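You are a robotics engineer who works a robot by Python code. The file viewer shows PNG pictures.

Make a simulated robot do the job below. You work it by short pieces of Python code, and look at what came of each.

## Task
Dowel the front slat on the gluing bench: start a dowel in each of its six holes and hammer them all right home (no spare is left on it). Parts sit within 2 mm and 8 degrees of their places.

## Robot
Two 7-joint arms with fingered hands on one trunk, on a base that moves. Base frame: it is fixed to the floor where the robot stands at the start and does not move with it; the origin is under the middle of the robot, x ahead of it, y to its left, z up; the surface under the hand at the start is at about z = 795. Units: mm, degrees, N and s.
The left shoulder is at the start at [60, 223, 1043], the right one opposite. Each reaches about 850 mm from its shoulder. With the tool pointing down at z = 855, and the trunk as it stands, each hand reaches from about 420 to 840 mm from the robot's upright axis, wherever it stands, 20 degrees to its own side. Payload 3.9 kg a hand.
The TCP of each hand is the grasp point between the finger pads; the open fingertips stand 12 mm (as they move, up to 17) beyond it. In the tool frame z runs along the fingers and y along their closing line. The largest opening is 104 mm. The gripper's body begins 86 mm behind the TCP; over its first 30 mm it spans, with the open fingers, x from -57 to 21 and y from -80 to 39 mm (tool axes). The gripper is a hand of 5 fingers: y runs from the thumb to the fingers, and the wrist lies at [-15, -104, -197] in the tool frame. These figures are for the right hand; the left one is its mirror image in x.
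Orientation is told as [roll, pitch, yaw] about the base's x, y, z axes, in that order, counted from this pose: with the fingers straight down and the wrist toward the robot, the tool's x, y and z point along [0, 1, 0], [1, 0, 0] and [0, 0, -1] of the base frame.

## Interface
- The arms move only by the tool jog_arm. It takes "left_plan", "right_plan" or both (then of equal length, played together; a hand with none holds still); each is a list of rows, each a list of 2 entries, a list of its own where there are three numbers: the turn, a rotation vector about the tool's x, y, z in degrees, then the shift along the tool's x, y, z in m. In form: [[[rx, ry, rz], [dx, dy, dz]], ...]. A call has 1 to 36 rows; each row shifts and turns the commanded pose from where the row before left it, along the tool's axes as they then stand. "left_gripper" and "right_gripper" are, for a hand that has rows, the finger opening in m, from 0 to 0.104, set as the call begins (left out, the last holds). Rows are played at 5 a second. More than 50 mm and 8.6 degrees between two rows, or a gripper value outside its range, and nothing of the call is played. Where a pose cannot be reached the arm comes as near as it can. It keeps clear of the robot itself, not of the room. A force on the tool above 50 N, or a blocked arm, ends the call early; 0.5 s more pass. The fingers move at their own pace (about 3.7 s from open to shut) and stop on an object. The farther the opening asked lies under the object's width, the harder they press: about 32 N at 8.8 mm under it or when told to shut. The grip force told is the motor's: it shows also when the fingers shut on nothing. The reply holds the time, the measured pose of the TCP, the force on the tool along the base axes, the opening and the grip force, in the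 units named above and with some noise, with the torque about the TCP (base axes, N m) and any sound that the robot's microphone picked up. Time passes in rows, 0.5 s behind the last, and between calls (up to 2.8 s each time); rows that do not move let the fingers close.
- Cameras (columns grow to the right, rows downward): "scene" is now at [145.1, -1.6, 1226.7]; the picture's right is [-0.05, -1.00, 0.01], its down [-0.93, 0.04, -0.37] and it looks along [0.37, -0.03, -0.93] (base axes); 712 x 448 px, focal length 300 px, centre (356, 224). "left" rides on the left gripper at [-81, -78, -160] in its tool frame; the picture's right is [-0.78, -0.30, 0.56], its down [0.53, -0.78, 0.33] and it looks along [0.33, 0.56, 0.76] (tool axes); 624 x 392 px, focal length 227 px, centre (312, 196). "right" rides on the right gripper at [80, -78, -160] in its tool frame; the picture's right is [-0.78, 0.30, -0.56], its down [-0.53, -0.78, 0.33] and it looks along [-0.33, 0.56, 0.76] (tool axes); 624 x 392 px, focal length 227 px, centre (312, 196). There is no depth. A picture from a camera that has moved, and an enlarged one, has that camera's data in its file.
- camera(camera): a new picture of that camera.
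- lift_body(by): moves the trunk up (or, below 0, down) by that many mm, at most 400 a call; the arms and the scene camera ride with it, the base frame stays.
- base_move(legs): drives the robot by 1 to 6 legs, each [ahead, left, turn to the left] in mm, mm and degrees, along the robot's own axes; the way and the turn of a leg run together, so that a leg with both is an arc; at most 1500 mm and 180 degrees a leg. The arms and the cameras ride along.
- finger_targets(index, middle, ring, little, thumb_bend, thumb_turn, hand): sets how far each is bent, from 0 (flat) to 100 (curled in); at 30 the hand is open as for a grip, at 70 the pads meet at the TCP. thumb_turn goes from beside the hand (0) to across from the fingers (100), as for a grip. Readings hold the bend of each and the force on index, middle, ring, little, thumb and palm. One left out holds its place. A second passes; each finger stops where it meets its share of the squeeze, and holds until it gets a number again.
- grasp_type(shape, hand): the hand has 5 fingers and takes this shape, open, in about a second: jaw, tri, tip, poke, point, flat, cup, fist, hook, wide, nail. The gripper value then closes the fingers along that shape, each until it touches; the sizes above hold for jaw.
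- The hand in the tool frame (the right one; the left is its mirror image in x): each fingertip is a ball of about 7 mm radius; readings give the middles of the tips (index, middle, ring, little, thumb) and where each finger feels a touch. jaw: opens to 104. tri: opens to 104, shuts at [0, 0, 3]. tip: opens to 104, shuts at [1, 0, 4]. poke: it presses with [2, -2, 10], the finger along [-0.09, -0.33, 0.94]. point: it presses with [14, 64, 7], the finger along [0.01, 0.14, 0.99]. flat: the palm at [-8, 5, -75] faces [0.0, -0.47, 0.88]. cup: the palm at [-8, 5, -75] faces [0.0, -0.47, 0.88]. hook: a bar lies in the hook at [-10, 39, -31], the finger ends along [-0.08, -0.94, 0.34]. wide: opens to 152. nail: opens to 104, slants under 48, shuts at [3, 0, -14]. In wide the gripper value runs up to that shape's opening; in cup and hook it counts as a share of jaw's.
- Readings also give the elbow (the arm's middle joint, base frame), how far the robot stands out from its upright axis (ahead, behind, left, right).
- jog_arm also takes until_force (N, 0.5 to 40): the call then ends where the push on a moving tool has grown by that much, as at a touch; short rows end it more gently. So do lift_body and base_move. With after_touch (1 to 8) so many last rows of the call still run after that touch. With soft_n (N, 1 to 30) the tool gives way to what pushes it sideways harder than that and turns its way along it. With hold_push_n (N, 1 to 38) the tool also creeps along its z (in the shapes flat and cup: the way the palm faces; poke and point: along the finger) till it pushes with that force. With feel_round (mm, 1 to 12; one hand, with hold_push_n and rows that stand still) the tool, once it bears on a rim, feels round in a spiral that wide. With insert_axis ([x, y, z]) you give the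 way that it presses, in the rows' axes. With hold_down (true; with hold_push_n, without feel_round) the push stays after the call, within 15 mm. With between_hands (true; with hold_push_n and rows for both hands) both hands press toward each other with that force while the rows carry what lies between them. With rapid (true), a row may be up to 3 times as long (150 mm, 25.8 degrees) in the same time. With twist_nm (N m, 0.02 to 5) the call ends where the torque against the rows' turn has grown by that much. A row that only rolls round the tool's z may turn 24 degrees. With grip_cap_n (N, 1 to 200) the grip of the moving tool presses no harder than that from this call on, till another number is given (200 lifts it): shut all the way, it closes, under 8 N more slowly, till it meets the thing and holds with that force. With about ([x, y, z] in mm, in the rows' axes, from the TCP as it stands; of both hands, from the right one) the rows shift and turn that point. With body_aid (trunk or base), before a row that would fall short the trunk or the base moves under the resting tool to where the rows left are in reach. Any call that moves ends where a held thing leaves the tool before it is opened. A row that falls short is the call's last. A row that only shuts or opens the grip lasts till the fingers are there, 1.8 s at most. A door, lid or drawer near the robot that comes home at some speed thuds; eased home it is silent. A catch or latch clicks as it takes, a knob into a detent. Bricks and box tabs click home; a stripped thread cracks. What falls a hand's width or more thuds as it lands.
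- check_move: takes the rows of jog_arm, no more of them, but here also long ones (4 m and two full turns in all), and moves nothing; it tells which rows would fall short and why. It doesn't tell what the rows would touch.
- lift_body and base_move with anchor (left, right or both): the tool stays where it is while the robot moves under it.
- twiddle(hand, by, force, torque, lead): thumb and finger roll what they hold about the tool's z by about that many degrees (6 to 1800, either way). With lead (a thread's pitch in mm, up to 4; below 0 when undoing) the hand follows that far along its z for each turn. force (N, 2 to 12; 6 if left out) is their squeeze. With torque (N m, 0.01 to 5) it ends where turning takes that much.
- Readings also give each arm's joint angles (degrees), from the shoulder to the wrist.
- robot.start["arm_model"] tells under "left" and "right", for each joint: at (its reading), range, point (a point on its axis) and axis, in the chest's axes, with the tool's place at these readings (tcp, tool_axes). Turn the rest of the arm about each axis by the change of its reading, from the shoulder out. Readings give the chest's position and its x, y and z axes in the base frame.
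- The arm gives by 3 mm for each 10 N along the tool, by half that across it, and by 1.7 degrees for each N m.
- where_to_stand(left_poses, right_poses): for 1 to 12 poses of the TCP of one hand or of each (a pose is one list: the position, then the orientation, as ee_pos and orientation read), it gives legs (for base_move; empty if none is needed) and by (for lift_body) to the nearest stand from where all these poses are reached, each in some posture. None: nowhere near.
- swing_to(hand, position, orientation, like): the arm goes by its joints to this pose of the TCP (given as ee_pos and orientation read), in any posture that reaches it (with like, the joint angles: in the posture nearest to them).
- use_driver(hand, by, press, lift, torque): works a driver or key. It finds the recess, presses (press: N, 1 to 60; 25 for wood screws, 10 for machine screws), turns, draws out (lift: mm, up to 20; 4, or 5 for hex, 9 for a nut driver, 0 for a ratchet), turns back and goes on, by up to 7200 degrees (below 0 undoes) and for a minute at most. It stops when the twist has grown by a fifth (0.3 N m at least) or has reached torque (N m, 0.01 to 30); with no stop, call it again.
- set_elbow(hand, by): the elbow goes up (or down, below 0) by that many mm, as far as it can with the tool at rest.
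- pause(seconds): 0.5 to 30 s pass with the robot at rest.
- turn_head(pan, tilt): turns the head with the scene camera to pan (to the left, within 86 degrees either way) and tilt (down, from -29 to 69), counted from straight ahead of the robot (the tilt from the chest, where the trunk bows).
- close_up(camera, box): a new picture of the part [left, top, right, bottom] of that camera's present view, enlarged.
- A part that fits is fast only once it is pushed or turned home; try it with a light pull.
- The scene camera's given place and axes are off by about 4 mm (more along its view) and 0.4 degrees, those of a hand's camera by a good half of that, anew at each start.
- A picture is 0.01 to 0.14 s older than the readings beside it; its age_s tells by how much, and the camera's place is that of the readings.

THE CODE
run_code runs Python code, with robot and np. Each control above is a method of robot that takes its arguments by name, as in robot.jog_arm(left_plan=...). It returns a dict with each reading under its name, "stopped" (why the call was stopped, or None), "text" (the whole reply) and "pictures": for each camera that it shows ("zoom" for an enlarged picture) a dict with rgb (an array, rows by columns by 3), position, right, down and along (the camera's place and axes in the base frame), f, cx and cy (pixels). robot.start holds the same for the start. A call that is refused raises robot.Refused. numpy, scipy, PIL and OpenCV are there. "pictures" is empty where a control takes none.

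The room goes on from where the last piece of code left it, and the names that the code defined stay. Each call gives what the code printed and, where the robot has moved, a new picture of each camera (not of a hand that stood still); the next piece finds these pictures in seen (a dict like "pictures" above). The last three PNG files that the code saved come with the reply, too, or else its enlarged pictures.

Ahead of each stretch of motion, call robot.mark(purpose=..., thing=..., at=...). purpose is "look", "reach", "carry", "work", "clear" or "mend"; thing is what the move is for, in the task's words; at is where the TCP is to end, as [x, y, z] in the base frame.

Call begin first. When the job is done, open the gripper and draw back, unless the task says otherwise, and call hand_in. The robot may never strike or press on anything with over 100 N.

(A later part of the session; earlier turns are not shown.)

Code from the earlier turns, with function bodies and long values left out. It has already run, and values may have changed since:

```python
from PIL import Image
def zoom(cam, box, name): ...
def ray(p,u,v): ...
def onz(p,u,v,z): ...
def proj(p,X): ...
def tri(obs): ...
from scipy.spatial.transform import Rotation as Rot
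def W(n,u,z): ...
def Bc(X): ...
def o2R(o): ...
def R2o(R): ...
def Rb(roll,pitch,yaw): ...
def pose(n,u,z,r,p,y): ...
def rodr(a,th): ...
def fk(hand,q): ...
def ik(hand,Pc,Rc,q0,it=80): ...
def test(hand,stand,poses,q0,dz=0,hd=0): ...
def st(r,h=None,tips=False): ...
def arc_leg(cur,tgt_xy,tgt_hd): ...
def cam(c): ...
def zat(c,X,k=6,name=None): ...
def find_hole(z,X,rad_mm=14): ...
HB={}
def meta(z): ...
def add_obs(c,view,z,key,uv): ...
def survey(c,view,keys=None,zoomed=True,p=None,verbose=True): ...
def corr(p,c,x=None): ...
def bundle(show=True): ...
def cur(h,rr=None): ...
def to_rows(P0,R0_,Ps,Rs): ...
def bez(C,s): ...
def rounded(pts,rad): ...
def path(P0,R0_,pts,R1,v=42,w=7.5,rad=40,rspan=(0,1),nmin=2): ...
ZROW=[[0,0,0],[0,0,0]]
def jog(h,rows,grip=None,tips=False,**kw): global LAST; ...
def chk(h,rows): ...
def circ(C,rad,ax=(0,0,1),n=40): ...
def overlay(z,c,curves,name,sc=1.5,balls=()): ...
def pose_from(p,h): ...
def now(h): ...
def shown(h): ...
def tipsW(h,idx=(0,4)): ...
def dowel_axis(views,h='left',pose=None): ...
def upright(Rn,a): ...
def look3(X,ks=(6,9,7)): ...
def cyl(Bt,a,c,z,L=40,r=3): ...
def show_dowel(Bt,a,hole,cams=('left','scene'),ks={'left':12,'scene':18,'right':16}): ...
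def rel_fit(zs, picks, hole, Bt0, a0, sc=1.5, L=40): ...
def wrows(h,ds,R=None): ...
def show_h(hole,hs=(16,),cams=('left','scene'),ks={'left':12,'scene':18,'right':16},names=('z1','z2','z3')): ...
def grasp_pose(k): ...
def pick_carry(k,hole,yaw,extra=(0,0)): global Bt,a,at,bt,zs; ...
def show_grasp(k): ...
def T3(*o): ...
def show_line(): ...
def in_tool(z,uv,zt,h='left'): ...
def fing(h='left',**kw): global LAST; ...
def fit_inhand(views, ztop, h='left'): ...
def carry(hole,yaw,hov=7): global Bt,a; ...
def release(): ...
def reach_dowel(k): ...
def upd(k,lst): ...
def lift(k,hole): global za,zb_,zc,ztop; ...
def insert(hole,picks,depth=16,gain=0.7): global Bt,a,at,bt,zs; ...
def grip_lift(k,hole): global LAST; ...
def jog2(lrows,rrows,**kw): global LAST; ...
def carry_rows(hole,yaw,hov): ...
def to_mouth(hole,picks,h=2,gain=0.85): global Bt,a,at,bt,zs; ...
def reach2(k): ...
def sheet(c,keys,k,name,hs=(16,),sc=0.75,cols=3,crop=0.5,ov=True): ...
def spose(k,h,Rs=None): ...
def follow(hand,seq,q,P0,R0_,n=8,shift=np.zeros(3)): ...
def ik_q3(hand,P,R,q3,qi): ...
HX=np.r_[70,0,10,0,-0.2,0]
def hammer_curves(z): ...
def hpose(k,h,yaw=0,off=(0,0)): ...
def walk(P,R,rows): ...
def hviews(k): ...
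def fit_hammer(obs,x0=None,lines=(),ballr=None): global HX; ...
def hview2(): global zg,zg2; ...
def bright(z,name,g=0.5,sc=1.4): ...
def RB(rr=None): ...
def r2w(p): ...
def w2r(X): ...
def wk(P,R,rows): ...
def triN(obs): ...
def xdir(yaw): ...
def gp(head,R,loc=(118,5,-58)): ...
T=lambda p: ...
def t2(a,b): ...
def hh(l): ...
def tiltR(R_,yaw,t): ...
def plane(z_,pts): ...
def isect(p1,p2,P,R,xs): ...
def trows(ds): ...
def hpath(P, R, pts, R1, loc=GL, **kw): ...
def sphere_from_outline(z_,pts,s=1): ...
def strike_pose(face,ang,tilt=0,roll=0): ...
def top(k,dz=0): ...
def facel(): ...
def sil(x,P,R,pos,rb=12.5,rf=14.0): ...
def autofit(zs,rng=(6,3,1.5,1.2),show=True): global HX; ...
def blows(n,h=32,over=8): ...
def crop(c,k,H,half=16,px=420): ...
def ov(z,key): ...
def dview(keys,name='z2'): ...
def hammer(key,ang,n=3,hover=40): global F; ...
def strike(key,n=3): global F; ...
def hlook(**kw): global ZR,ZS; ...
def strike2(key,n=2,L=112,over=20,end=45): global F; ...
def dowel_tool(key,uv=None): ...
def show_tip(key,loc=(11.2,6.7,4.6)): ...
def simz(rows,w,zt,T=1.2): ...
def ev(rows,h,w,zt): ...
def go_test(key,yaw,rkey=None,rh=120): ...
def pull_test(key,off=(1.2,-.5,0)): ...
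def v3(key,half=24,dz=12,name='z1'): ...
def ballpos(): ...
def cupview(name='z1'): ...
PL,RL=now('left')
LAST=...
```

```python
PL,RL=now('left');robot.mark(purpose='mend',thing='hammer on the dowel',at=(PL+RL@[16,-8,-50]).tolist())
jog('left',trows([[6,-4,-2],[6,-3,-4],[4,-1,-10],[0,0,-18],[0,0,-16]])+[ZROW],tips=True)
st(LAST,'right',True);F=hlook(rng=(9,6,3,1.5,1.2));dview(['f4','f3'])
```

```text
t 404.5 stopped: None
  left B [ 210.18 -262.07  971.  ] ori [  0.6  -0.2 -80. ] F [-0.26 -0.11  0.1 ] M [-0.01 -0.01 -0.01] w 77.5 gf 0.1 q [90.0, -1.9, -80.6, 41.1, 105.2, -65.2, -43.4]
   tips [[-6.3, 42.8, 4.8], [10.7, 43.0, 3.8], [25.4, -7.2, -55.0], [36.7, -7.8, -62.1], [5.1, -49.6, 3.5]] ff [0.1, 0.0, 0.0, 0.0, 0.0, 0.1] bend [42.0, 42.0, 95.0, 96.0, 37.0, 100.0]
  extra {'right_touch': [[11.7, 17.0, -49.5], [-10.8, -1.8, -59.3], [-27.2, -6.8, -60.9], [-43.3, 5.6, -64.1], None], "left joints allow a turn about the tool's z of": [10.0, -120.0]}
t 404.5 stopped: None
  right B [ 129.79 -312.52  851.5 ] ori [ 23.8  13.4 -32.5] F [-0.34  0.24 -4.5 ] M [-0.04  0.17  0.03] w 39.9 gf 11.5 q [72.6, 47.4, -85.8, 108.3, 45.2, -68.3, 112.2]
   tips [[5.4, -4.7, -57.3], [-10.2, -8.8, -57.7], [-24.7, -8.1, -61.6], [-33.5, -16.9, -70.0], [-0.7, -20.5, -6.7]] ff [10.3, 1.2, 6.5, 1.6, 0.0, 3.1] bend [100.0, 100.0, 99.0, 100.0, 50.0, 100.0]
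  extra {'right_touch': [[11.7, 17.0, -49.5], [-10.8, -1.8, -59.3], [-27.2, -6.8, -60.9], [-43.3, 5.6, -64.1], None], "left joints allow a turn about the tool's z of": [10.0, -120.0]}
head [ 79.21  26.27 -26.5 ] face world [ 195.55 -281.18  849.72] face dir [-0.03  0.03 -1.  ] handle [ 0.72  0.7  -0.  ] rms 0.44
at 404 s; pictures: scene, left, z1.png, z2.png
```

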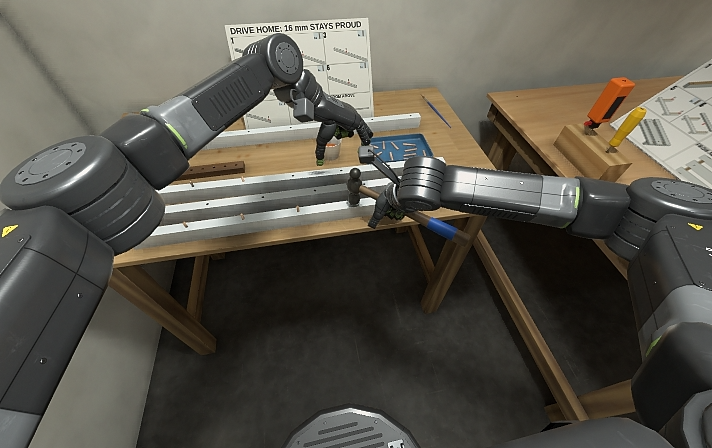

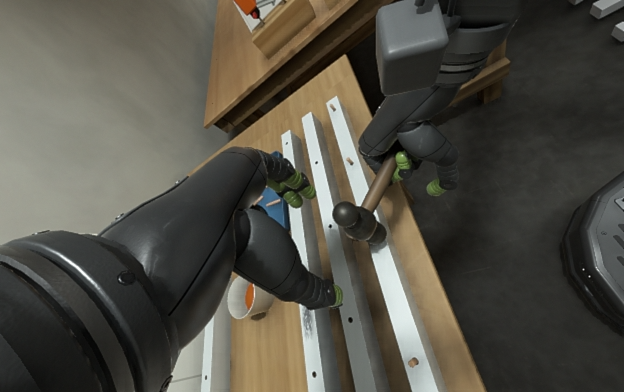

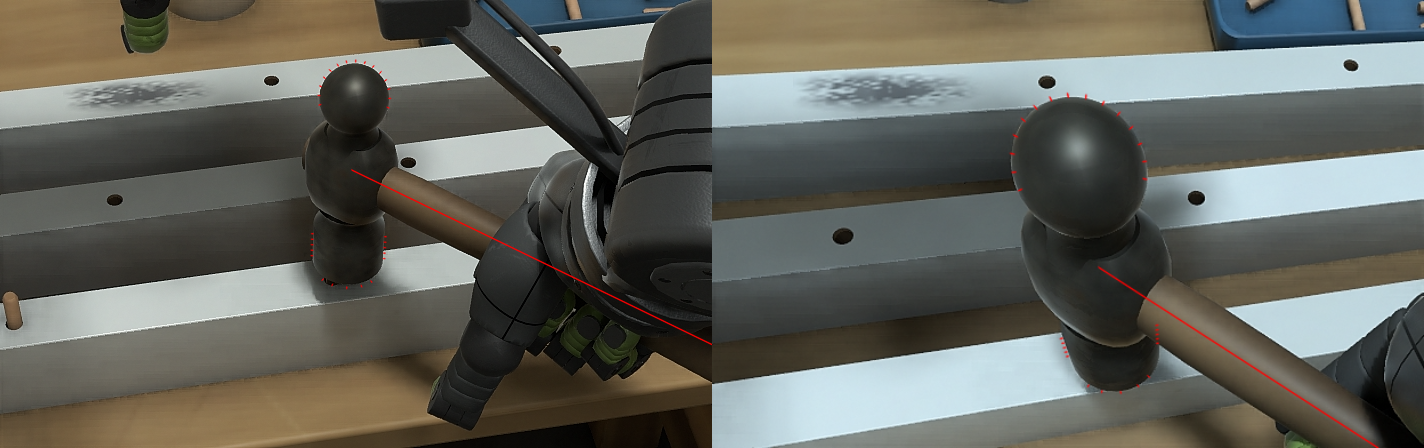

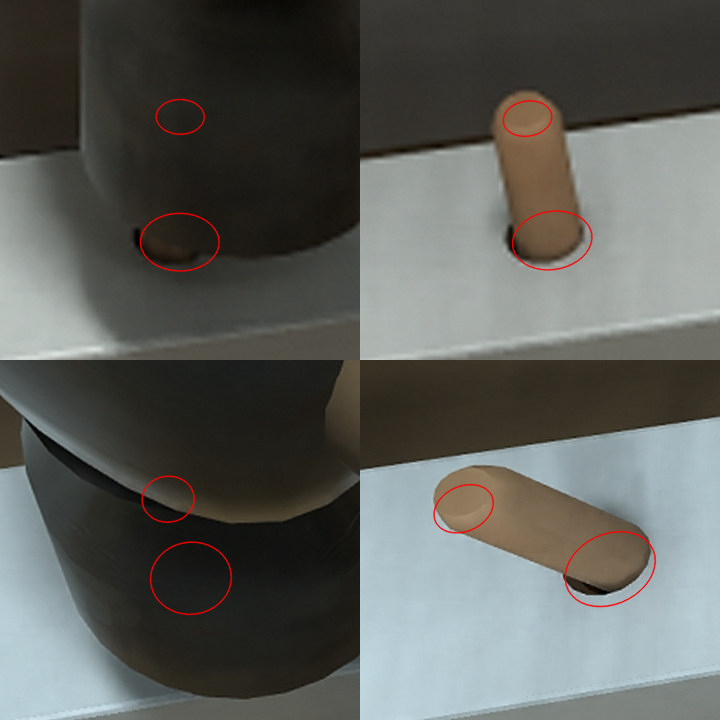

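```python
P,R=now('right');P1,R1=strike_pose(top('f4',-3),45)
rr=hpath(P,R,[F+[0,0,6],top('f4',4),top('f4',-3)],R1,loc=facel(),v=5,rad=3)
Rh=R1@Rot.from_rotvec(HX[3:]).as_matrix();ballw=top('f4')+[0,0,85.9]
PL,RL=now('left');RT=Rb(0,-15,-80);TB=np.array([-1,-1,-64.]);Pt=ballw-RT@TB
robot.mark(purpose='reach',thing='hammer head on the dowel',at=Pt.tolist())
lr=path(PL,RL,[Pt+[0,0,60],Pt+[0,0,14]],RT,v=18,rad=20,rspan=(0,.6))
jog2(lr,rr);F=hlook(show=False);bl=cupview()
```

```text
t 406.4 stopped: None
  left B [ 204.03 -293.5   890.2 ] ori [  0.1 -15.1 -80.1] F [-0.52 -0.23  0.  ] M [0.   0.01 0.01] w 77.9 gf 0.0 q [76.1, 0.7, -75.8, 45.0, 108.2, -50.0, -54.1]
   tips [[-6.3, 42.8, 4.8], [10.7, 43.0, 3.8], [25.4, -7.2, -55.0], [36.7, -7.8, -62.1], [5.1, -49.6, 3.5]] ff [0.1, 0.0, 0.0, 0.0, 0.0, 0.0] bend [42.0, 42.0, 95.0, 96.0, 37.0, 100.0]
  right B [ 136.81 -309.15  849.9 ] ori [ 24.   11.  -31.8] F [ 0.43 -0.28 -4.1 ] M [-0.05  0.18 -0.01] w 39.9 gf 11.1 q [72.1, 46.4, -86.0, 108.0, 42.0, -68.3, 112.7]
   tips [[5.4, -4.7, -57.3], [-10.2, -8.8, -57.7], [-24.7, -8.1, -61.6], [-33.5, -16.9, -70.0], [-0.7, -20.5, -6.7]] ff [10.2, 1.3, 6.6, 1.5, 0.0, 3.2] bend [100.0, 100.0, 99.0, 100.0, 50.0, 100.0]
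  extra {'right_touch': [[11.8, 17.9, -48.6], [-11.5, -2.0, -59.0], [-26.7, -7.0, -60.8], [-43.6, 4.4, -63.5], None], "left joints allow a turn about the tool's z of": [10.0, -20.0], "right joints allow a turn about the tool's z of": [100.0, -60.0]}
head [ 79.57  24.52 -28.49] face world [ 200.44 -275.59  850.72] face dir [ 0.02  0.02 -1.  ] handle [0.7  0.71 0.03] rms 0.53
ball in left tool [ -1.62  -5.97 -49.35]
at 406 s; pictures: scene, right, left, z1.png
```

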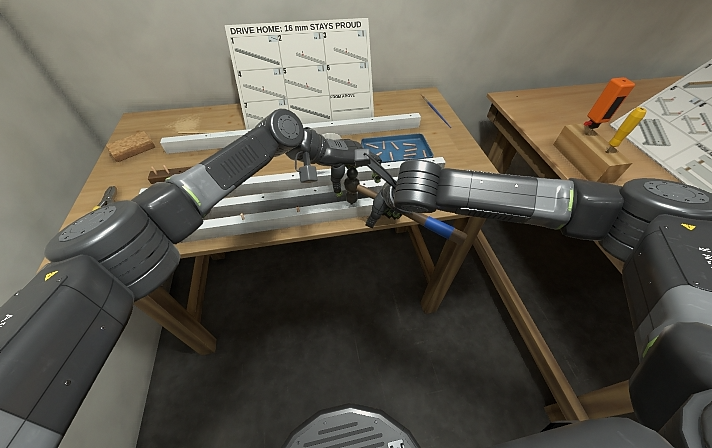

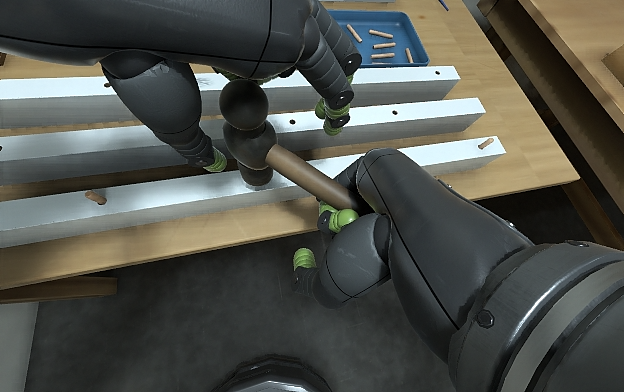

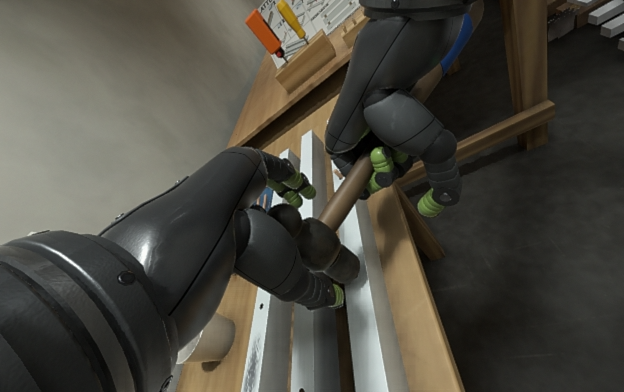

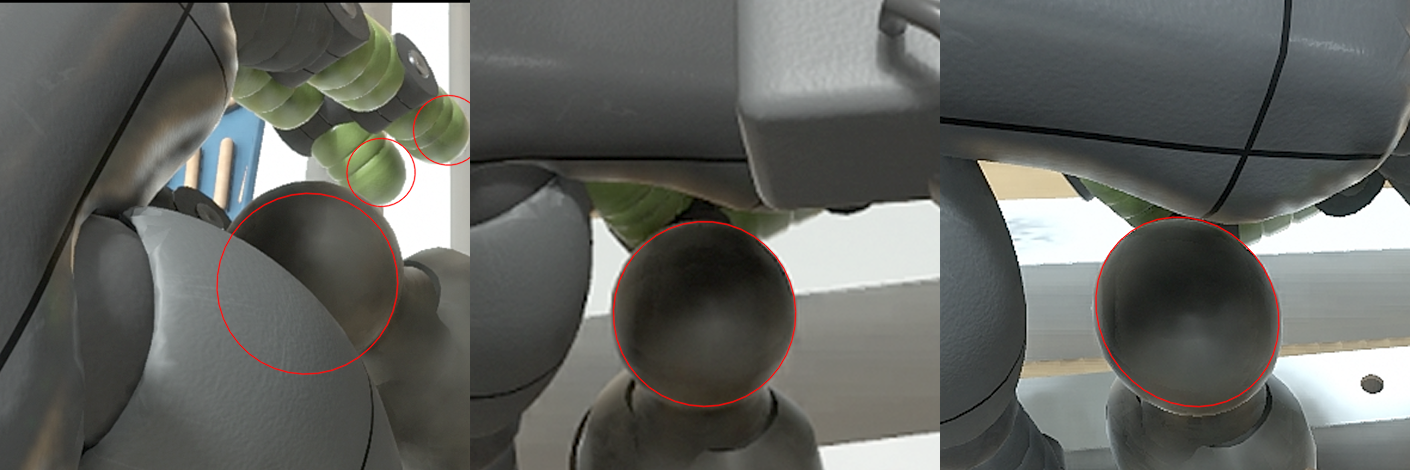

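```python
PL,RL=now('left');robot.mark(purpose='work',thing='drive the dowel home with the hammer',at=(PL-[0,0,16]).tolist())
jog('left',wrows('left',[[0,0,-4]]*2+[[0,0,-2.5]]*7),until_force=5,tips=True)
jog('left',wrows('left',[[0,0,-2.5]]*2)+[ZROW]*2,tips=True)
F=hlook(show=False);bl=cupview();st(LAST,'right');dview(['f4','f3'])
```

```text
t 408.9 stopped: stopped in row 9 (left hand): the force on the tool changed by as much as was asked; the commanded pose now lies on the row's line, as far along as the tool got
  left B [ 203.3 -295.9  868.4] ori [  0.1 -15.  -80.1] F [-0.2  -0.78  2.3 ] M [0.05 0.01 0.02] w 77.9 gf 1.1 q [74.0, -0.8, -74.9, 41.8, 107.8, -49.7, -57.2]
   tips [[-6.3, 42.8, 4.8], [10.7, 43.0, 3.8], [25.4, -7.2, -55.0], [36.7, -7.8, -62.1], [5.1, -49.6, 3.5]] ff [0.1, 0.0, 0.0, 0.0, 0.1, 2.4] bend [42.0, 42.0, 95.0, 96.0, 37.0, 100.0]
  extra {'right_touch': [[12.7, 16.6, -48.6], [-10.9, -2.9, -58.6], [-27.4, -6.9, -60.4], [-43.4, 4.8, -64.3], None], "left joints allow a turn about the tool's z of": [10.0, -20.0], 'stopped in row 9 (left hand)': "the force on the tool changed by as much as was asked; the commanded pose now lies on the row's line, as far along as the tool got"}
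t 409.9 stopped: None
  left B [ 202.95 -295.97  868.3 ] ori [  0.1 -15.1 -80.1] F [-0.45 -0.04  8.2 ] M [0.21 0.01 0.03] w 77.9 gf 3.5 q [73.9, -0.9, -74.7, 41.7, 107.7, -49.7, -57.4]
   tips [[-6.3, 42.8, 4.8], [10.7, 43.0, 3.8], [25.4, -7.2, -55.0], [36.7, -7.8, -62.1], [5.1, -49.6, 3.5]] ff [0.1, 0.1, 0.0, 0.1, 0.1, 7.9] bend [42.0, 42.0, 95.0, 96.0, 37.0, 100.0]
  extra {'left_mean force': [-0.23, -1.23, 7.9], 'right_mean force': [-0.14, 1.11, -3.88], 'right_touch': [[12.4, 16.5, -48.9], [-11.4, -2.4, -58.6], [-27.5, -7.0, -60.6], [-42.8, 5.2, -64.7], None], "left joints allow a turn about the tool's z of": [10.0, -20.0]}
head [ 77.86  22.52 -28.04] face world [ 197.59 -275.49  849.93] face dir [ 0.02  0.01 -1.  ] handle [0.69 0.72 0.02] rms 0.7
ball in left tool [ -4.61  -1.23 -70.29]
t 409.9 stopped: None
  right B [ 136.54 -309.04  849.9 ] ori [ 23.9  10.9 -31.9] F [ 0.86  1.92 -3.2 ] M [-0.08  0.14  0.05] w 39.9 gf 12.1 q [72.2, 46.3, -86.1, 107.8, 42.1, -68.3, 112.5]
  extra {'left_mean force': [-0.23, -1.23, 7.9], 'right_mean force': [-0.14, 1.11, -3.88], 'right_touch': [[12.4, 16.5, -48.9], [-11.4, -2.4, -58.6], [-27.5, -7.0, -60.6], [-42.8, 5.2, -64.7], None], "left joints allow a turn about the tool's z of": [10.0, -20.0]}
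at 410 s; pictures: scene, left, z1.png, z2.png
```

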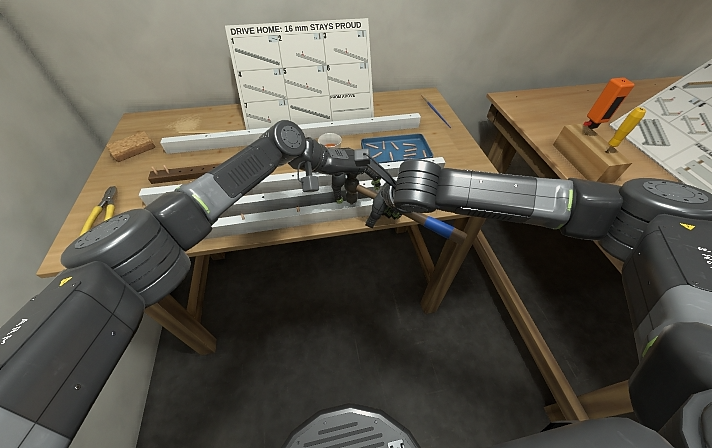

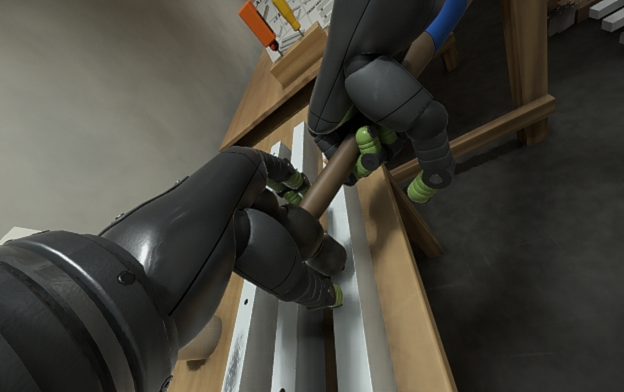

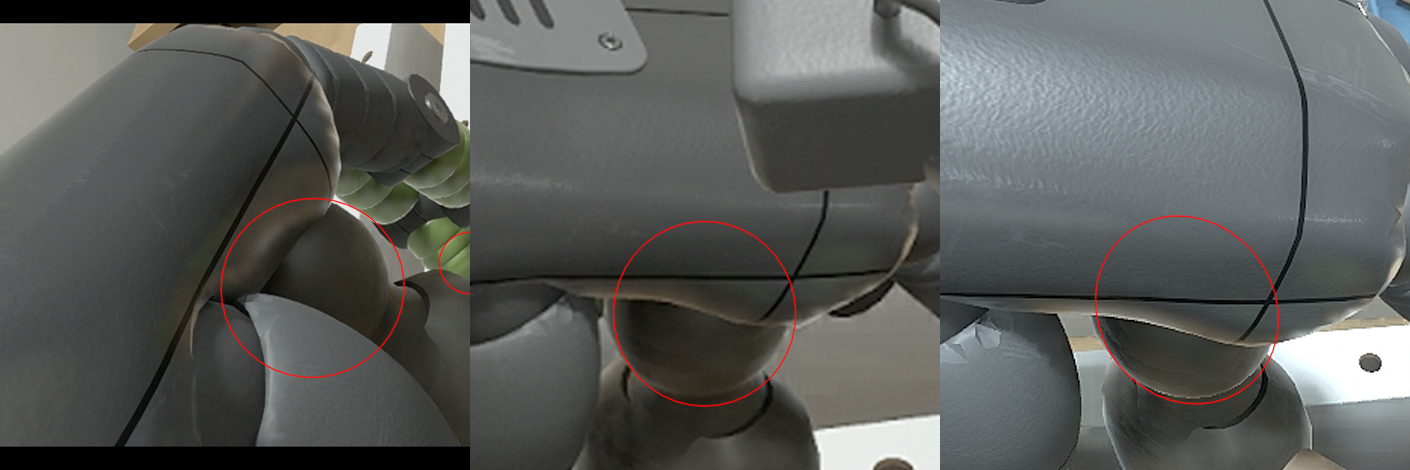

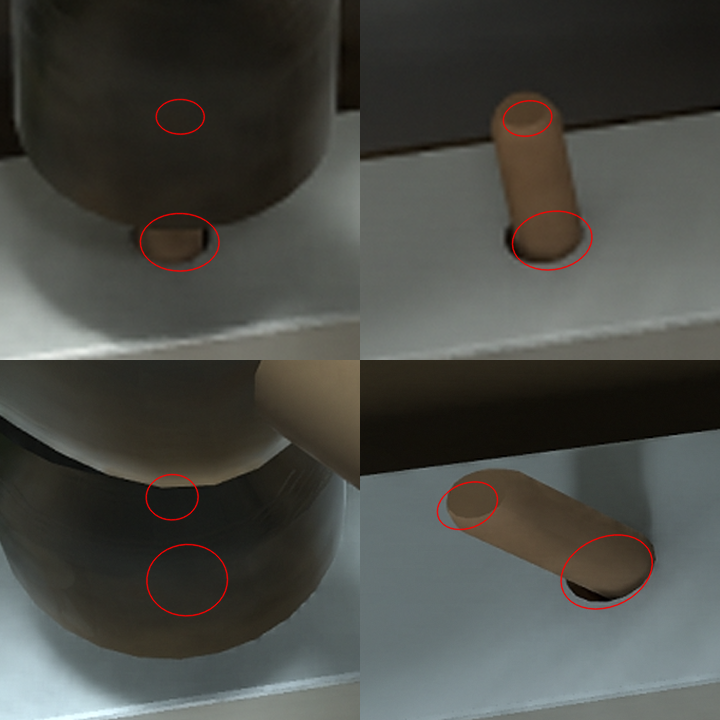

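```python
jog('left',wrows('left',[[0,0,-3]]*3)+[ZROW]*2,tips=True);dview(['f4','f3'],'z1')
fz=LAST['left_mean force'][2]
if fz<36:
    k=(fz-7.9)/9;dz=min((42-fz)/max(k,2.0),9)
    jog('left',wrows('left',[[0,0,-dz/3]]*3)+[ZROW]*2,tips=True)
st(LAST,'right');dview(['f4','f3'])
```

```text
t 411.0 stopped: None
  left B [ 204.45 -295.71  866.1 ] ori [  0.2 -15.2 -80.1] F [-1.06 -0.23 22.5 ] M [ 0.4   0.14 -0.01] w 77.9 gf 10.5 q [73.7, -1.7, -74.2, 40.1, 107.8, -49.9, -58.4]
   tips [[-6.3, 42.8, 4.8], [10.7, 43.0, 3.8], [25.4, -7.2, -55.0], [36.7, -7.8, -62.1], [5.1, -49.6, 3.5]] ff [0.0, 0.0, 0.0, 0.0, 0.0, 20.7] bend [42.0, 42.0, 95.0, 96.0, 37.0, 100.0]
  extra {'left_mean force': [-0.7, -1.33, 21.23], 'right_mean force': [0.88, 0.81, -4.93], 'right_touch': [[12.3, 16.8, -49.4], [-10.8, -2.0, -59.0], [-27.3, -6.9, -60.8], [-43.1, 4.9, -64.4], None], "left joints allow a turn about the tool's z of": [10.0, -20.0]}
t 412.5 stopped: None
  left B [ 205.33 -298.1   865.8 ] ori [  0.2 -15.1 -79.9] F [-1.28  0.29 34.9 ] M [0.58 0.25 0.02] w 77.9 gf 16.8 q [75.7, -2.0, -79.8, 38.7, 114.5, -48.1, -60.1]
   tips [[-6.3, 42.8, 4.8], [10.7, 43.0, 3.8], [25.4, -7.2, -55.0], [36.7, -7.8, -62.1], [5.1, -49.6, 3.5]] ff [0.1, 0.1, 0.1, 0.0, 0.1, 34.1] bend [42.0, 42.0, 95.0, 96.0, 37.0, 100.0]
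  extra {'left_mean force': [-1.7, -0.76, 35.35], 'right_mean force': [2.2, 0.6, -6.47], 'right_touch': [[12.5, 17.5, -48.6], [-9.8, -1.2, -59.4], [-26.8, -9.2, -61.8], [-42.8, 4.7, -64.0], None], "left joints allow a turn about the tool's z of": [10.0, -20.0]}
t 412.5 stopped: None
  right B [ 133.76 -308.17  850.6 ] ori [ 24.   11.2 -32. ] F [ 0.85 -0.01 -6.3 ] M [ 0.06  0.24 -0.06] w 39.3 gf 11.7 q [72.1, 46.3, -86.0, 107.5, 42.4, -68.1, 112.5]
  extra {'left_mean force': [-1.7, -0.76, 35.35], 'right_mean force': [2.2, 0.6, -6.47], 'right_touch': [[12.5, 17.5, -48.6], [-9.8, -1.2, -59.4], [-26.8, -9.2, -61.8], [-42.8, 4.7, -64.0], None], "left joints allow a turn about the tool's z of": [10.0, -20.0]}
at 413 s; pictures: scene, z1.png, z2.png
```

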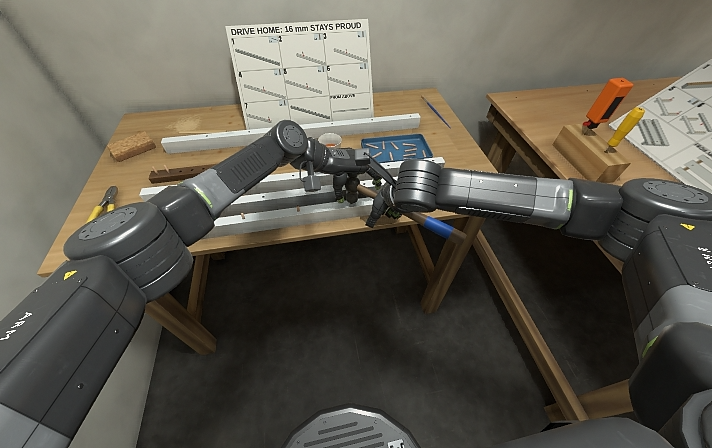

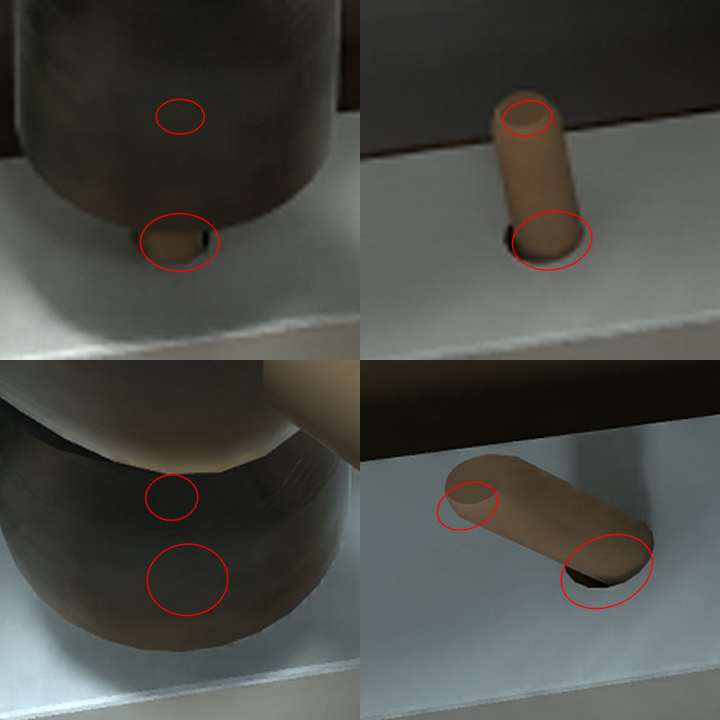

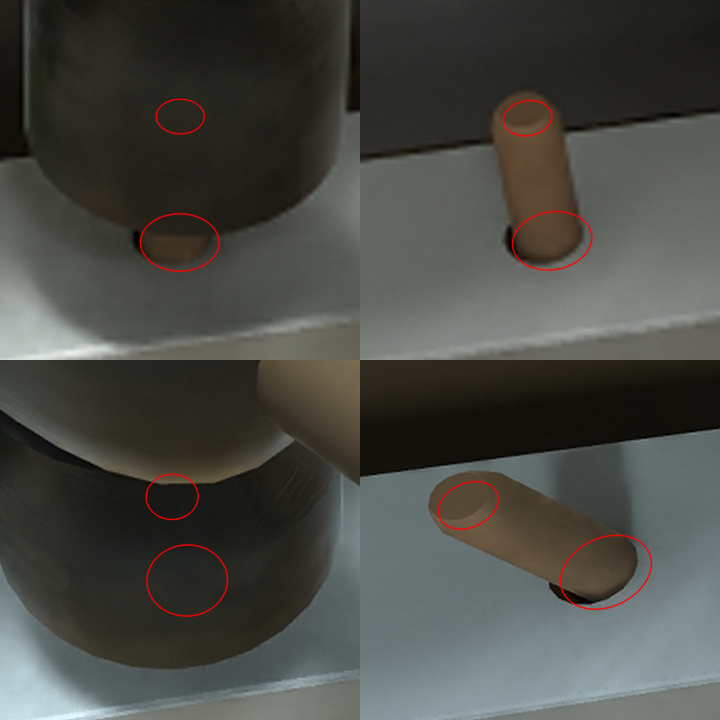

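```python
jog('left',wrows('left',[[0,0,-3.2]]*2)+[ZROW]*2);cam('scene');Za=crop('scene',16,HB['f4'],px=400)
jog('left',wrows('left',[[0,0,8]]*3)+[ZROW]);cam('scene');Zb=crop('scene',16,HB['f4'],px=400)
LAST=robot.jog_arm(left_plan=wrows('left',[W(0,1.5,0)]*2),right_plan=wrows('right',[W(0,1.5,0)]*2));st(LAST);cam('scene');Zc=crop('scene',16,HB['f4'],px=400)
Image.fromarray((255*(np.hstack([ov(z_,'f4') for z_ in (Za,Zb,Zc)])/255.)**.7).astype('uint8')).save('z1.png')
```

```text
t 414.5 stopped: None
  left B [ 205.63 -298.43  865.6 ] ori [  0.2 -15.1 -79.9] F [-2.13 -0.77 43.5 ] M [ 0.72  0.27 -0.01] w 77.9 gf 20.5 q [75.6, -2.5, -79.4, 37.8, 114.5, -48.4, -60.6]
  extra {'left_mean force': [-2.15, -0.76, 42.77], 'right_mean force': [2.49, 1.01, -7.11], 'right_touch': [[12.1, 17.7, -49.3], [-9.4, -0.8, -57.8], [-27.3, -8.7, -64.8], [-42.6, 5.0, -64.1], None], "left joints allow a turn about the tool's z of": [10.0, -20.0]}
t 415.5 stopped: None
  left B [ 204.28 -295.86  868.7 ] ori [  0.  -14.7 -80.1] F [-0.66 -1.67  6.4 ] M [0.19 0.03 0.02] w 77.9 gf 4.1 q [75.9, -0.7, -79.7, 41.3, 113.1, -48.2, -58.2]
  extra {'right_touch': [[12.5, 17.4, -48.9], [-8.7, -0.8, -57.7], [-27.0, -8.1, -64.3], [-42.5, 5.6, -65.4], None], "left joints allow a turn about the tool's z of": [10.0, -20.0]}
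t 416.7 stopped: None
  left B [ 204.41 -292.25  867.  ] ori [  0.3 -14.7 -80.1] F [-1.61 -1.62  6.7 ] M [ 0.25 -0.09  0.04] w 77.9 gf 3.5 q [75.6, 0.0, -79.5, 42.1, 113.0, -47.9, -58.2]
  right B [ 135.31 -306.41  850.7 ] ori [ 23.8  10.9 -32.2] F [ 0.8   0.12 -1.8 ] M [-0.11  0.17 -0.05] w 39.5 gf 13.4 q [72.3, 45.8, -86.0, 107.8, 42.0, -68.9, 112.9]
  extra {'right_touch': [[12.1, 16.9, -48.4], [-8.7, -1.5, -58.0], [-26.6, -8.3, -63.4], [-42.7, 5.4, -64.7], None], "left joints allow a turn about the tool's z of": [10.0, -20.0], "right joints allow a turn about the tool's z of": [100.0, -60.0]}
at 417 s; pictures: scene, left, z1.png
```

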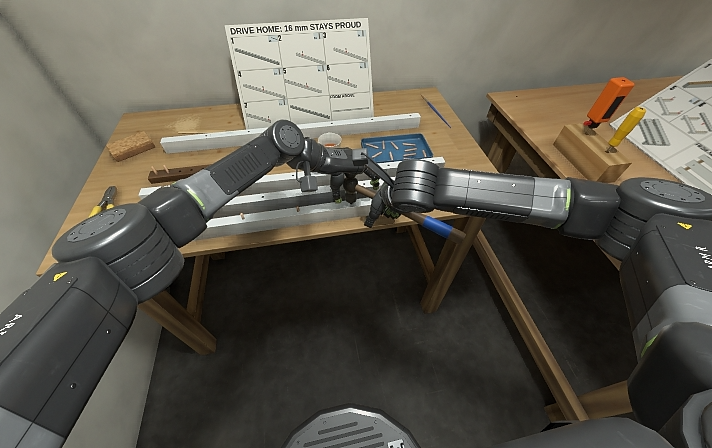

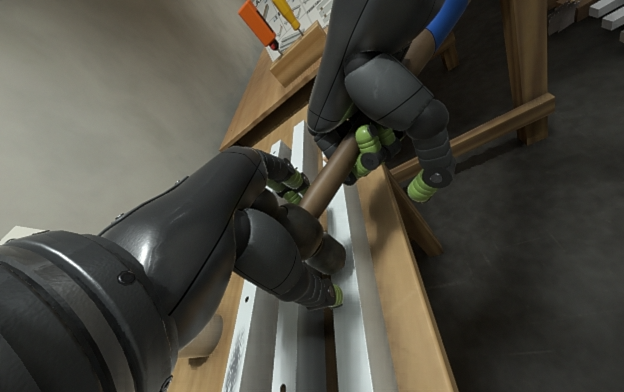

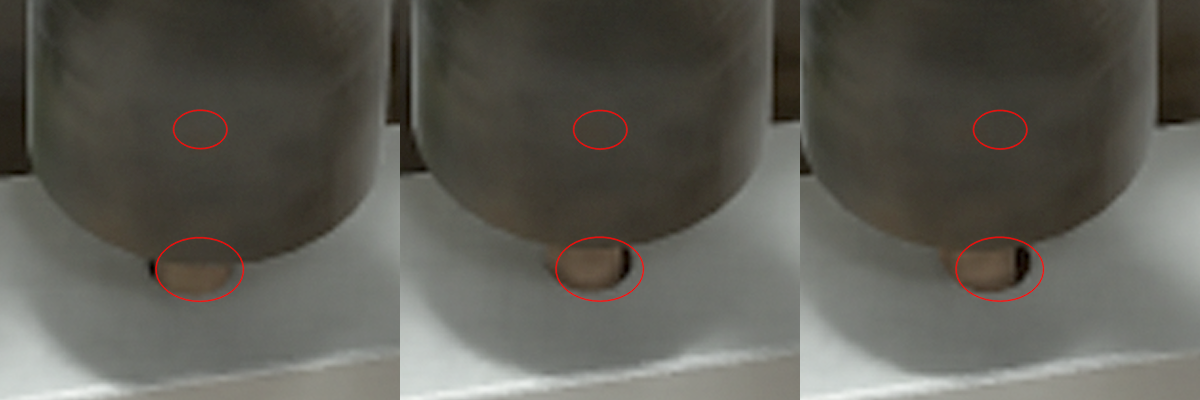

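```python
PL,RL=now('left');RT=Rb(0,0,-35);Pg=top('f4')-RT@[-1.2,.3,-4.4]
robot.mark(purpose='clear',thing='hammer on the dowel',at=(Pg+[0,0,130]).tolist())
jog('left',path(PL,RL,[PL+[0,0,105],Pg+W(0,45,130)],Rb(0,0,-70),v=30,rad=20,rspan=(.5,1)))
LAST=robot.grasp_type(shape='tip',hand='left');st(LAST,'left',True)
F=hlook(show=False,rng=(9,6,3,1.5,1.2))
P,R=now('right');P1,R1=strike_pose(top('f6',100),45)
rr=hpath(P,R,[F+[0,0,45],top('f6',100)],R1,loc=facel(),v=38,w=5,rad=25)
PL,RL=now('left');robot.mark(purpose='reach',thing='dowel in the front slat',at=Pg.tolist())
lr=[ZROW]*3+path(PL,RL,[Pg+[0,0,60],Pg+[0,0,20]],RT,v=22,rad=25,rspan=(0,.8))
jog2(lr,rr,left_gripper=0.02);print(dowel_tool('f4'));zs_=v3('f4',28,18)
```

```text
t 419.0 stopped: None
  left B [ 202.51 -226.69  973.  ] ori [  0.1  -0.5 -70.2] F [-0.63  0.03  0.4 ] M [-0.01  0.    0.  ] w 77.9 gf 0.0 q [93.4, 8.7, -89.4, 58.2, 105.8, -56.4, -26.3]
  extra {'right_touch': [[12.5, 17.2, -48.5], [-9.2, -1.6, -58.4], [-27.7, -7.4, -63.9], [-42.7, 4.9, -64.0], None], "left joints allow a turn about the tool's z of": [30.0, -130.0]}
t 419.9 stopped: None
  left B [ 202.4  -226.97  972.7 ] ori [  0.1  -0.5 -70.3] F [0.46 0.36 0.8 ] M [-0.01  0.01  0.04] w 97.2 gf 0.1 q [93.4, 8.7, -89.4, 58.2, 105.8, -56.4, -26.4]
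   tips [[-0.5, 59.0, 1.8], [9.1, -3.5, -47.4], [25.4, -7.2, -55.0], [36.7, -7.8, -62.1], [0.3, -58.9, 1.2]] ff [0.0, 0.0, 0.1, 0.0, 0.0, 0.0] bend [30.0, 93.0, 95.0, 96.0, 35.0, 98.0]
  extra {'right_touch': [[11.4, 16.7, -49.6], [-10.0, -0.9, -57.5], [-26.6, -8.3, -63.7], [-43.3, 4.3, -64.1], None]}
head [ 79.65  27.61 -25.25] face world [ 201.64 -273.19  848.14] face dir [-0.01  0.01 -1.  ] handle [0.72 0.7  0.  ] rms 0.42
t 423.3 stopped: None
  left B [ 200.76 -275.88  870.  ] ori [  0.2  -0.3 -35. ] F [ 1.06 -0.31 -0.4 ] M [ 0.02 -0.04 -0.02] w 18.8 gf 0.1 q [93.7, -0.5, -111.5, 63.4, 76.0, -39.5, 40.7]
   tips [[0.2, 17.0, 4.8], [9.1, -3.5, -47.4], [25.2, -6.7, -56.3], [35.6, -8.2, -62.5], [0.0, -17.7, 2.9]] ff [0.1, 0.0, 0.0, 0.0, 0.0, 0.1] bend [62.0, 93.0, 95.0, 96.0, 63.0, 100.0]
  right B [ 137.97 -570.35  951.8 ] ori [ 23.6  10.2 -31.5] F [ 0.26 -0.43 -3.9 ] M [-0.02  0.13 -0.03] w 39.6 gf 13.6 q [78.2, 77.1, -75.9, 98.2, 74.4, -58.1, 66.4]
   tips [[4.7, -5.1, -58.0], [-9.1, -5.8, -57.0], [-25.5, -9.5, -64.5], [-33.5, -16.9, -70.0], [-0.7, -20.5, -6.7]] ff [11.1, 2.6, 6.8, 1.6, 0.0, 4.3] bend [100.0, 99.0, 100.0, 100.0, 50.0, 100.0]
  extra {'right_touch': [[11.8, 16.9, -49.0], [-9.7, -0.5, -57.6], [-28.0, -7.9, -63.7], [-42.6, 5.0, -63.8], None], "left joints allow a turn about the tool's z of": [50.0, -70.0], "right joints allow a turn about the tool's z of": [130.0, -130.0]}
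[-1.01  0.21 16.47]
at 423 s; pictures: scene, right, left, z1.png
```

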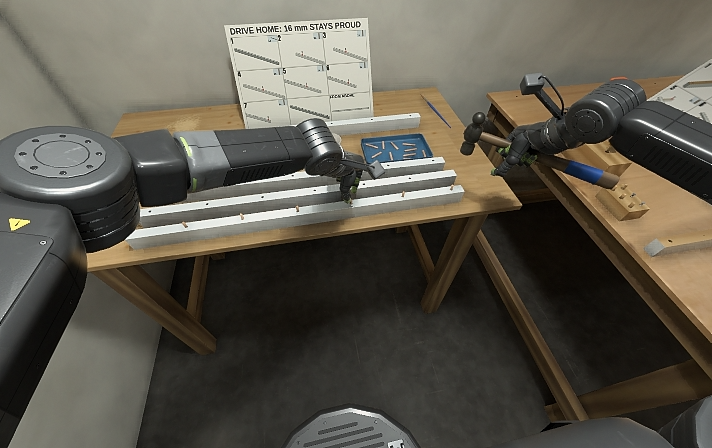

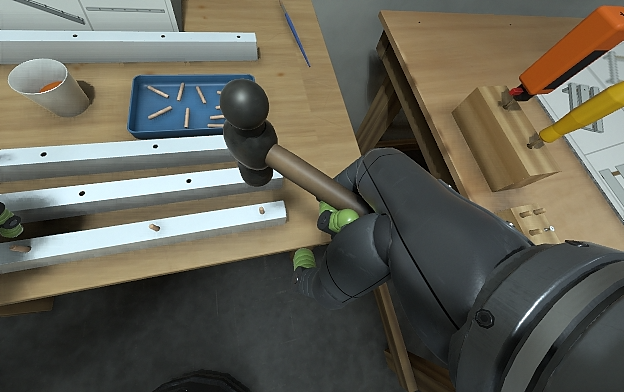

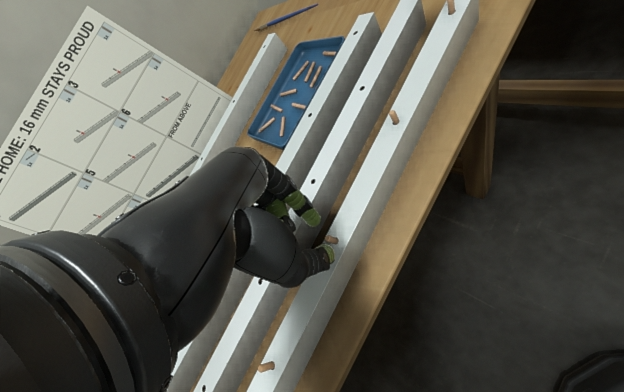

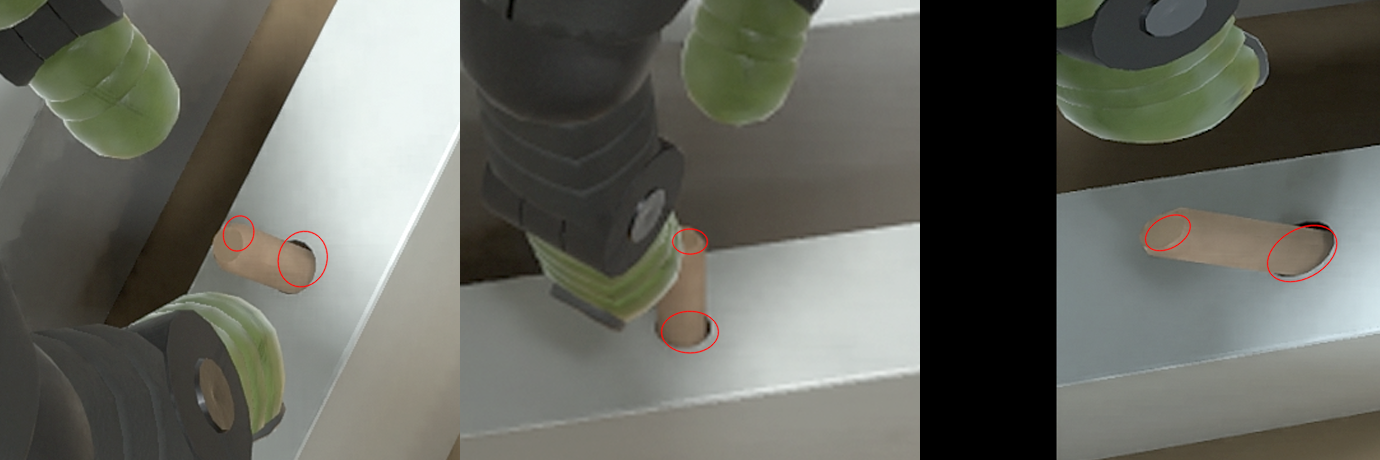

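```python
jog('left',trows([[.2,-.5,5],[.2,-.5,8],[0,-.2,4.5],[0,0,1.5]]),grip=14,tips=True)
print(dowel_tool('f4'));cam('left');z=zat('left',top('f4'),8,None)
PL,RL=now('left');overlay(z,'left',[circ(PL+RL@[-1.0,.3,-3],2.1,RL[:,2]),circ(top('f4'),1),np.array([PL+RL@[-1,-12,-3],PL+RL@[-1,12,-3]])],'z1',sc=1.2);zs_=v3('f4',24,12,'z2')
```

```text
t 424.3 stopped: None
  left B [ 199.02 -275.94  849.7 ] ori [  0.2  -0.2 -35. ] F [ 0.67 -1.02 -0.1 ] M [ 0.02 -0.02  0.01] w 14.6 gf 0.1 q [91.6, -0.8, -112.1, 62.5, 74.1, -38.3, 41.5]
   tips [[0.1, 14.1, 4.2], [9.1, -3.5, -47.4], [25.2, -6.7, -56.3], [35.6, -8.2, -62.5], [-0.2, -15.0, 3.3]] ff [0.0, 0.0, 0.0, 0.0, 0.0, 0.0] bend [64.0, 93.0, 95.0, 96.0, 64.0, 100.0]
  extra {'right_touch': [[11.5, 17.3, -49.8], [-10.1, -1.8, -57.1], [-27.0, -7.5, -63.6], [-42.8, 4.7, -64.6], None], "left joints allow a turn about the tool's z of": [50.0, -70.0]}
[-0.39  2.75 -3.15]
at 424 s; pictures: scene, left, z1.png, z2.png
```

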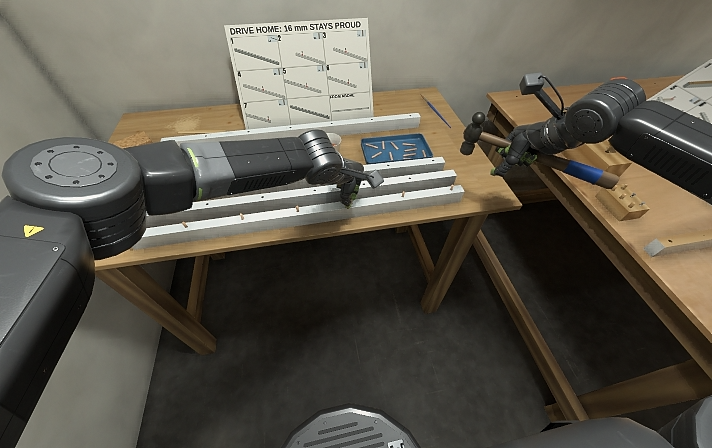

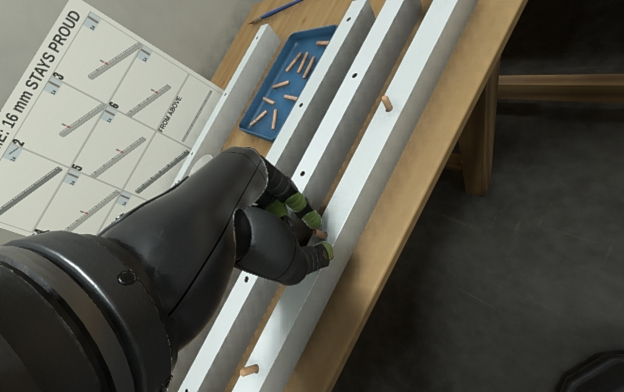

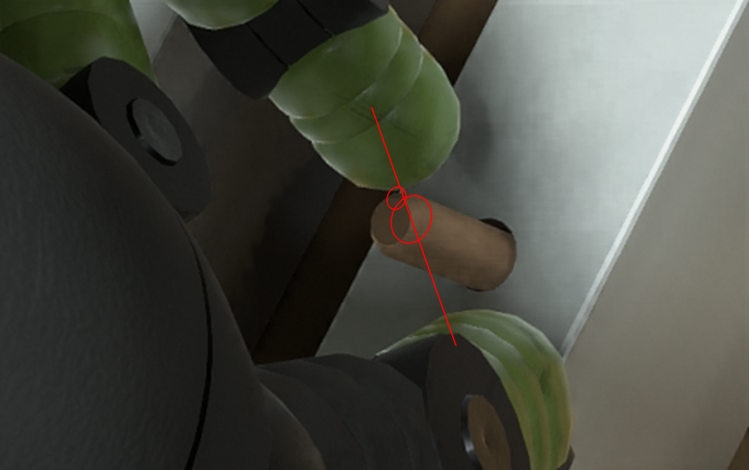

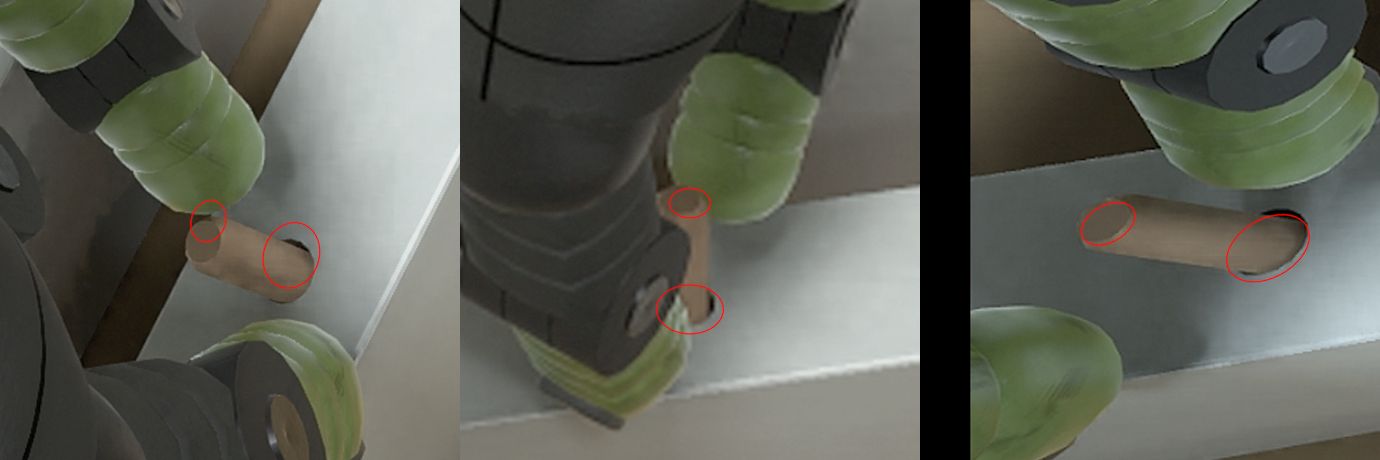

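```python
r=jog('left',trows([[1.1,0,0]])+[ZROW]*2,grip=0,grip_cap_n=12,tips=True)
if r['left_finger_force']<8: r=jog('left',[ZROW]*3,grip=0,tips=True)
z0_=v3('f4',24,12,'z2')
PL,RL=now('left');robot.mark(purpose='work',thing='light pull on the dowel',at=(PL+[0,0,5]).tolist())
if r['left_finger_force']>6 and r['left_gripper_width']>1.5:
    jog('left',trows([[0,0,-1.5]]*3)+[ZROW]*2,tips=True)
zs_=v3('f4',24,12,'z1')
```

```text
t 425.4 stopped: None
  left B [ 201.31 -273.94  850.9 ] ori [  0.2  -0.3 -35. ] F [ 1.17 -0.57  0.5 ] M [-0.04  0.01 -0.03] w 1.6 gf 11.9 q [91.6, -0.6, -112.0, 62.5, 74.2, -38.2, 41.2]
   tips [[-1.3, 7.5, 3.3], [9.4, -4.1, -48.4], [25.4, -7.1, -57.3], [36.3, -8.0, -64.8], [0.3, -8.1, 3.0]] ff [9.0, 0.0, 0.0, 0.0, 7.6, 0.0] bend [68.0, 94.0, 96.0, 98.0, 69.0, 100.0]
  extra {'left_mean force': [0.46, -0.45, 0.42], 'left_touch': [[-0.6, 2.8, 4.2], None, None, None, [-2.1, -3.2, 1.2]], 'right_mean force': [0.01, -0.33, -3.86], 'right_touch': [[11.4, 16.7, -48.1], [-8.9, -0.5, -57.8], [-27.2, -8.2, -63.5], [-43.4, 4.1, -63.7], None], "left joints allow a turn about the tool's z of": [50.0, -70.0]}
t 426.6 stopped: None
  left B [ 197.97 -274.24  854.6 ] ori [  0.2  -0.3 -35. ] F [ 0.58 -0.44 -0.9 ] M [-0.03 -0.03  0.02] w 1.6 gf 12.1 q [92.0, -0.3, -111.8, 63.1, 74.2, -38.5, 41.5]
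   tips [[-1.3, 7.5, 3.3], [8.1, -2.3, -58.0], [24.5, -6.0, -64.7], [36.6, -6.3, -70.5], [0.1, -7.9, 1.8]] ff [11.5, 0.0, 0.0, 0.0, 10.4, 0.0] bend [68.0, 100.0, 100.0, 100.0, 68.0, 100.0]
  extra {'left_mean force': [0.85, -0.4, -0.99], 'left_touch': [[-1.6, 3.7, 3.6], None, None, None, [-0.4, -3.2, 1.9]], 'right_mean force': [0.09, 0.11, -4.01], 'right_touch': [[12.1, 16.8, -48.8], [-9.8, -0.1, -57.6], [-27.5, -8.0, -64.7], [-42.7, 5.4, -64.5], None], "left joints allow a turn about the tool's z of": [50.0, -70.0]}
at 427 s; pictures: scene, left, z2.png, z1.png
```

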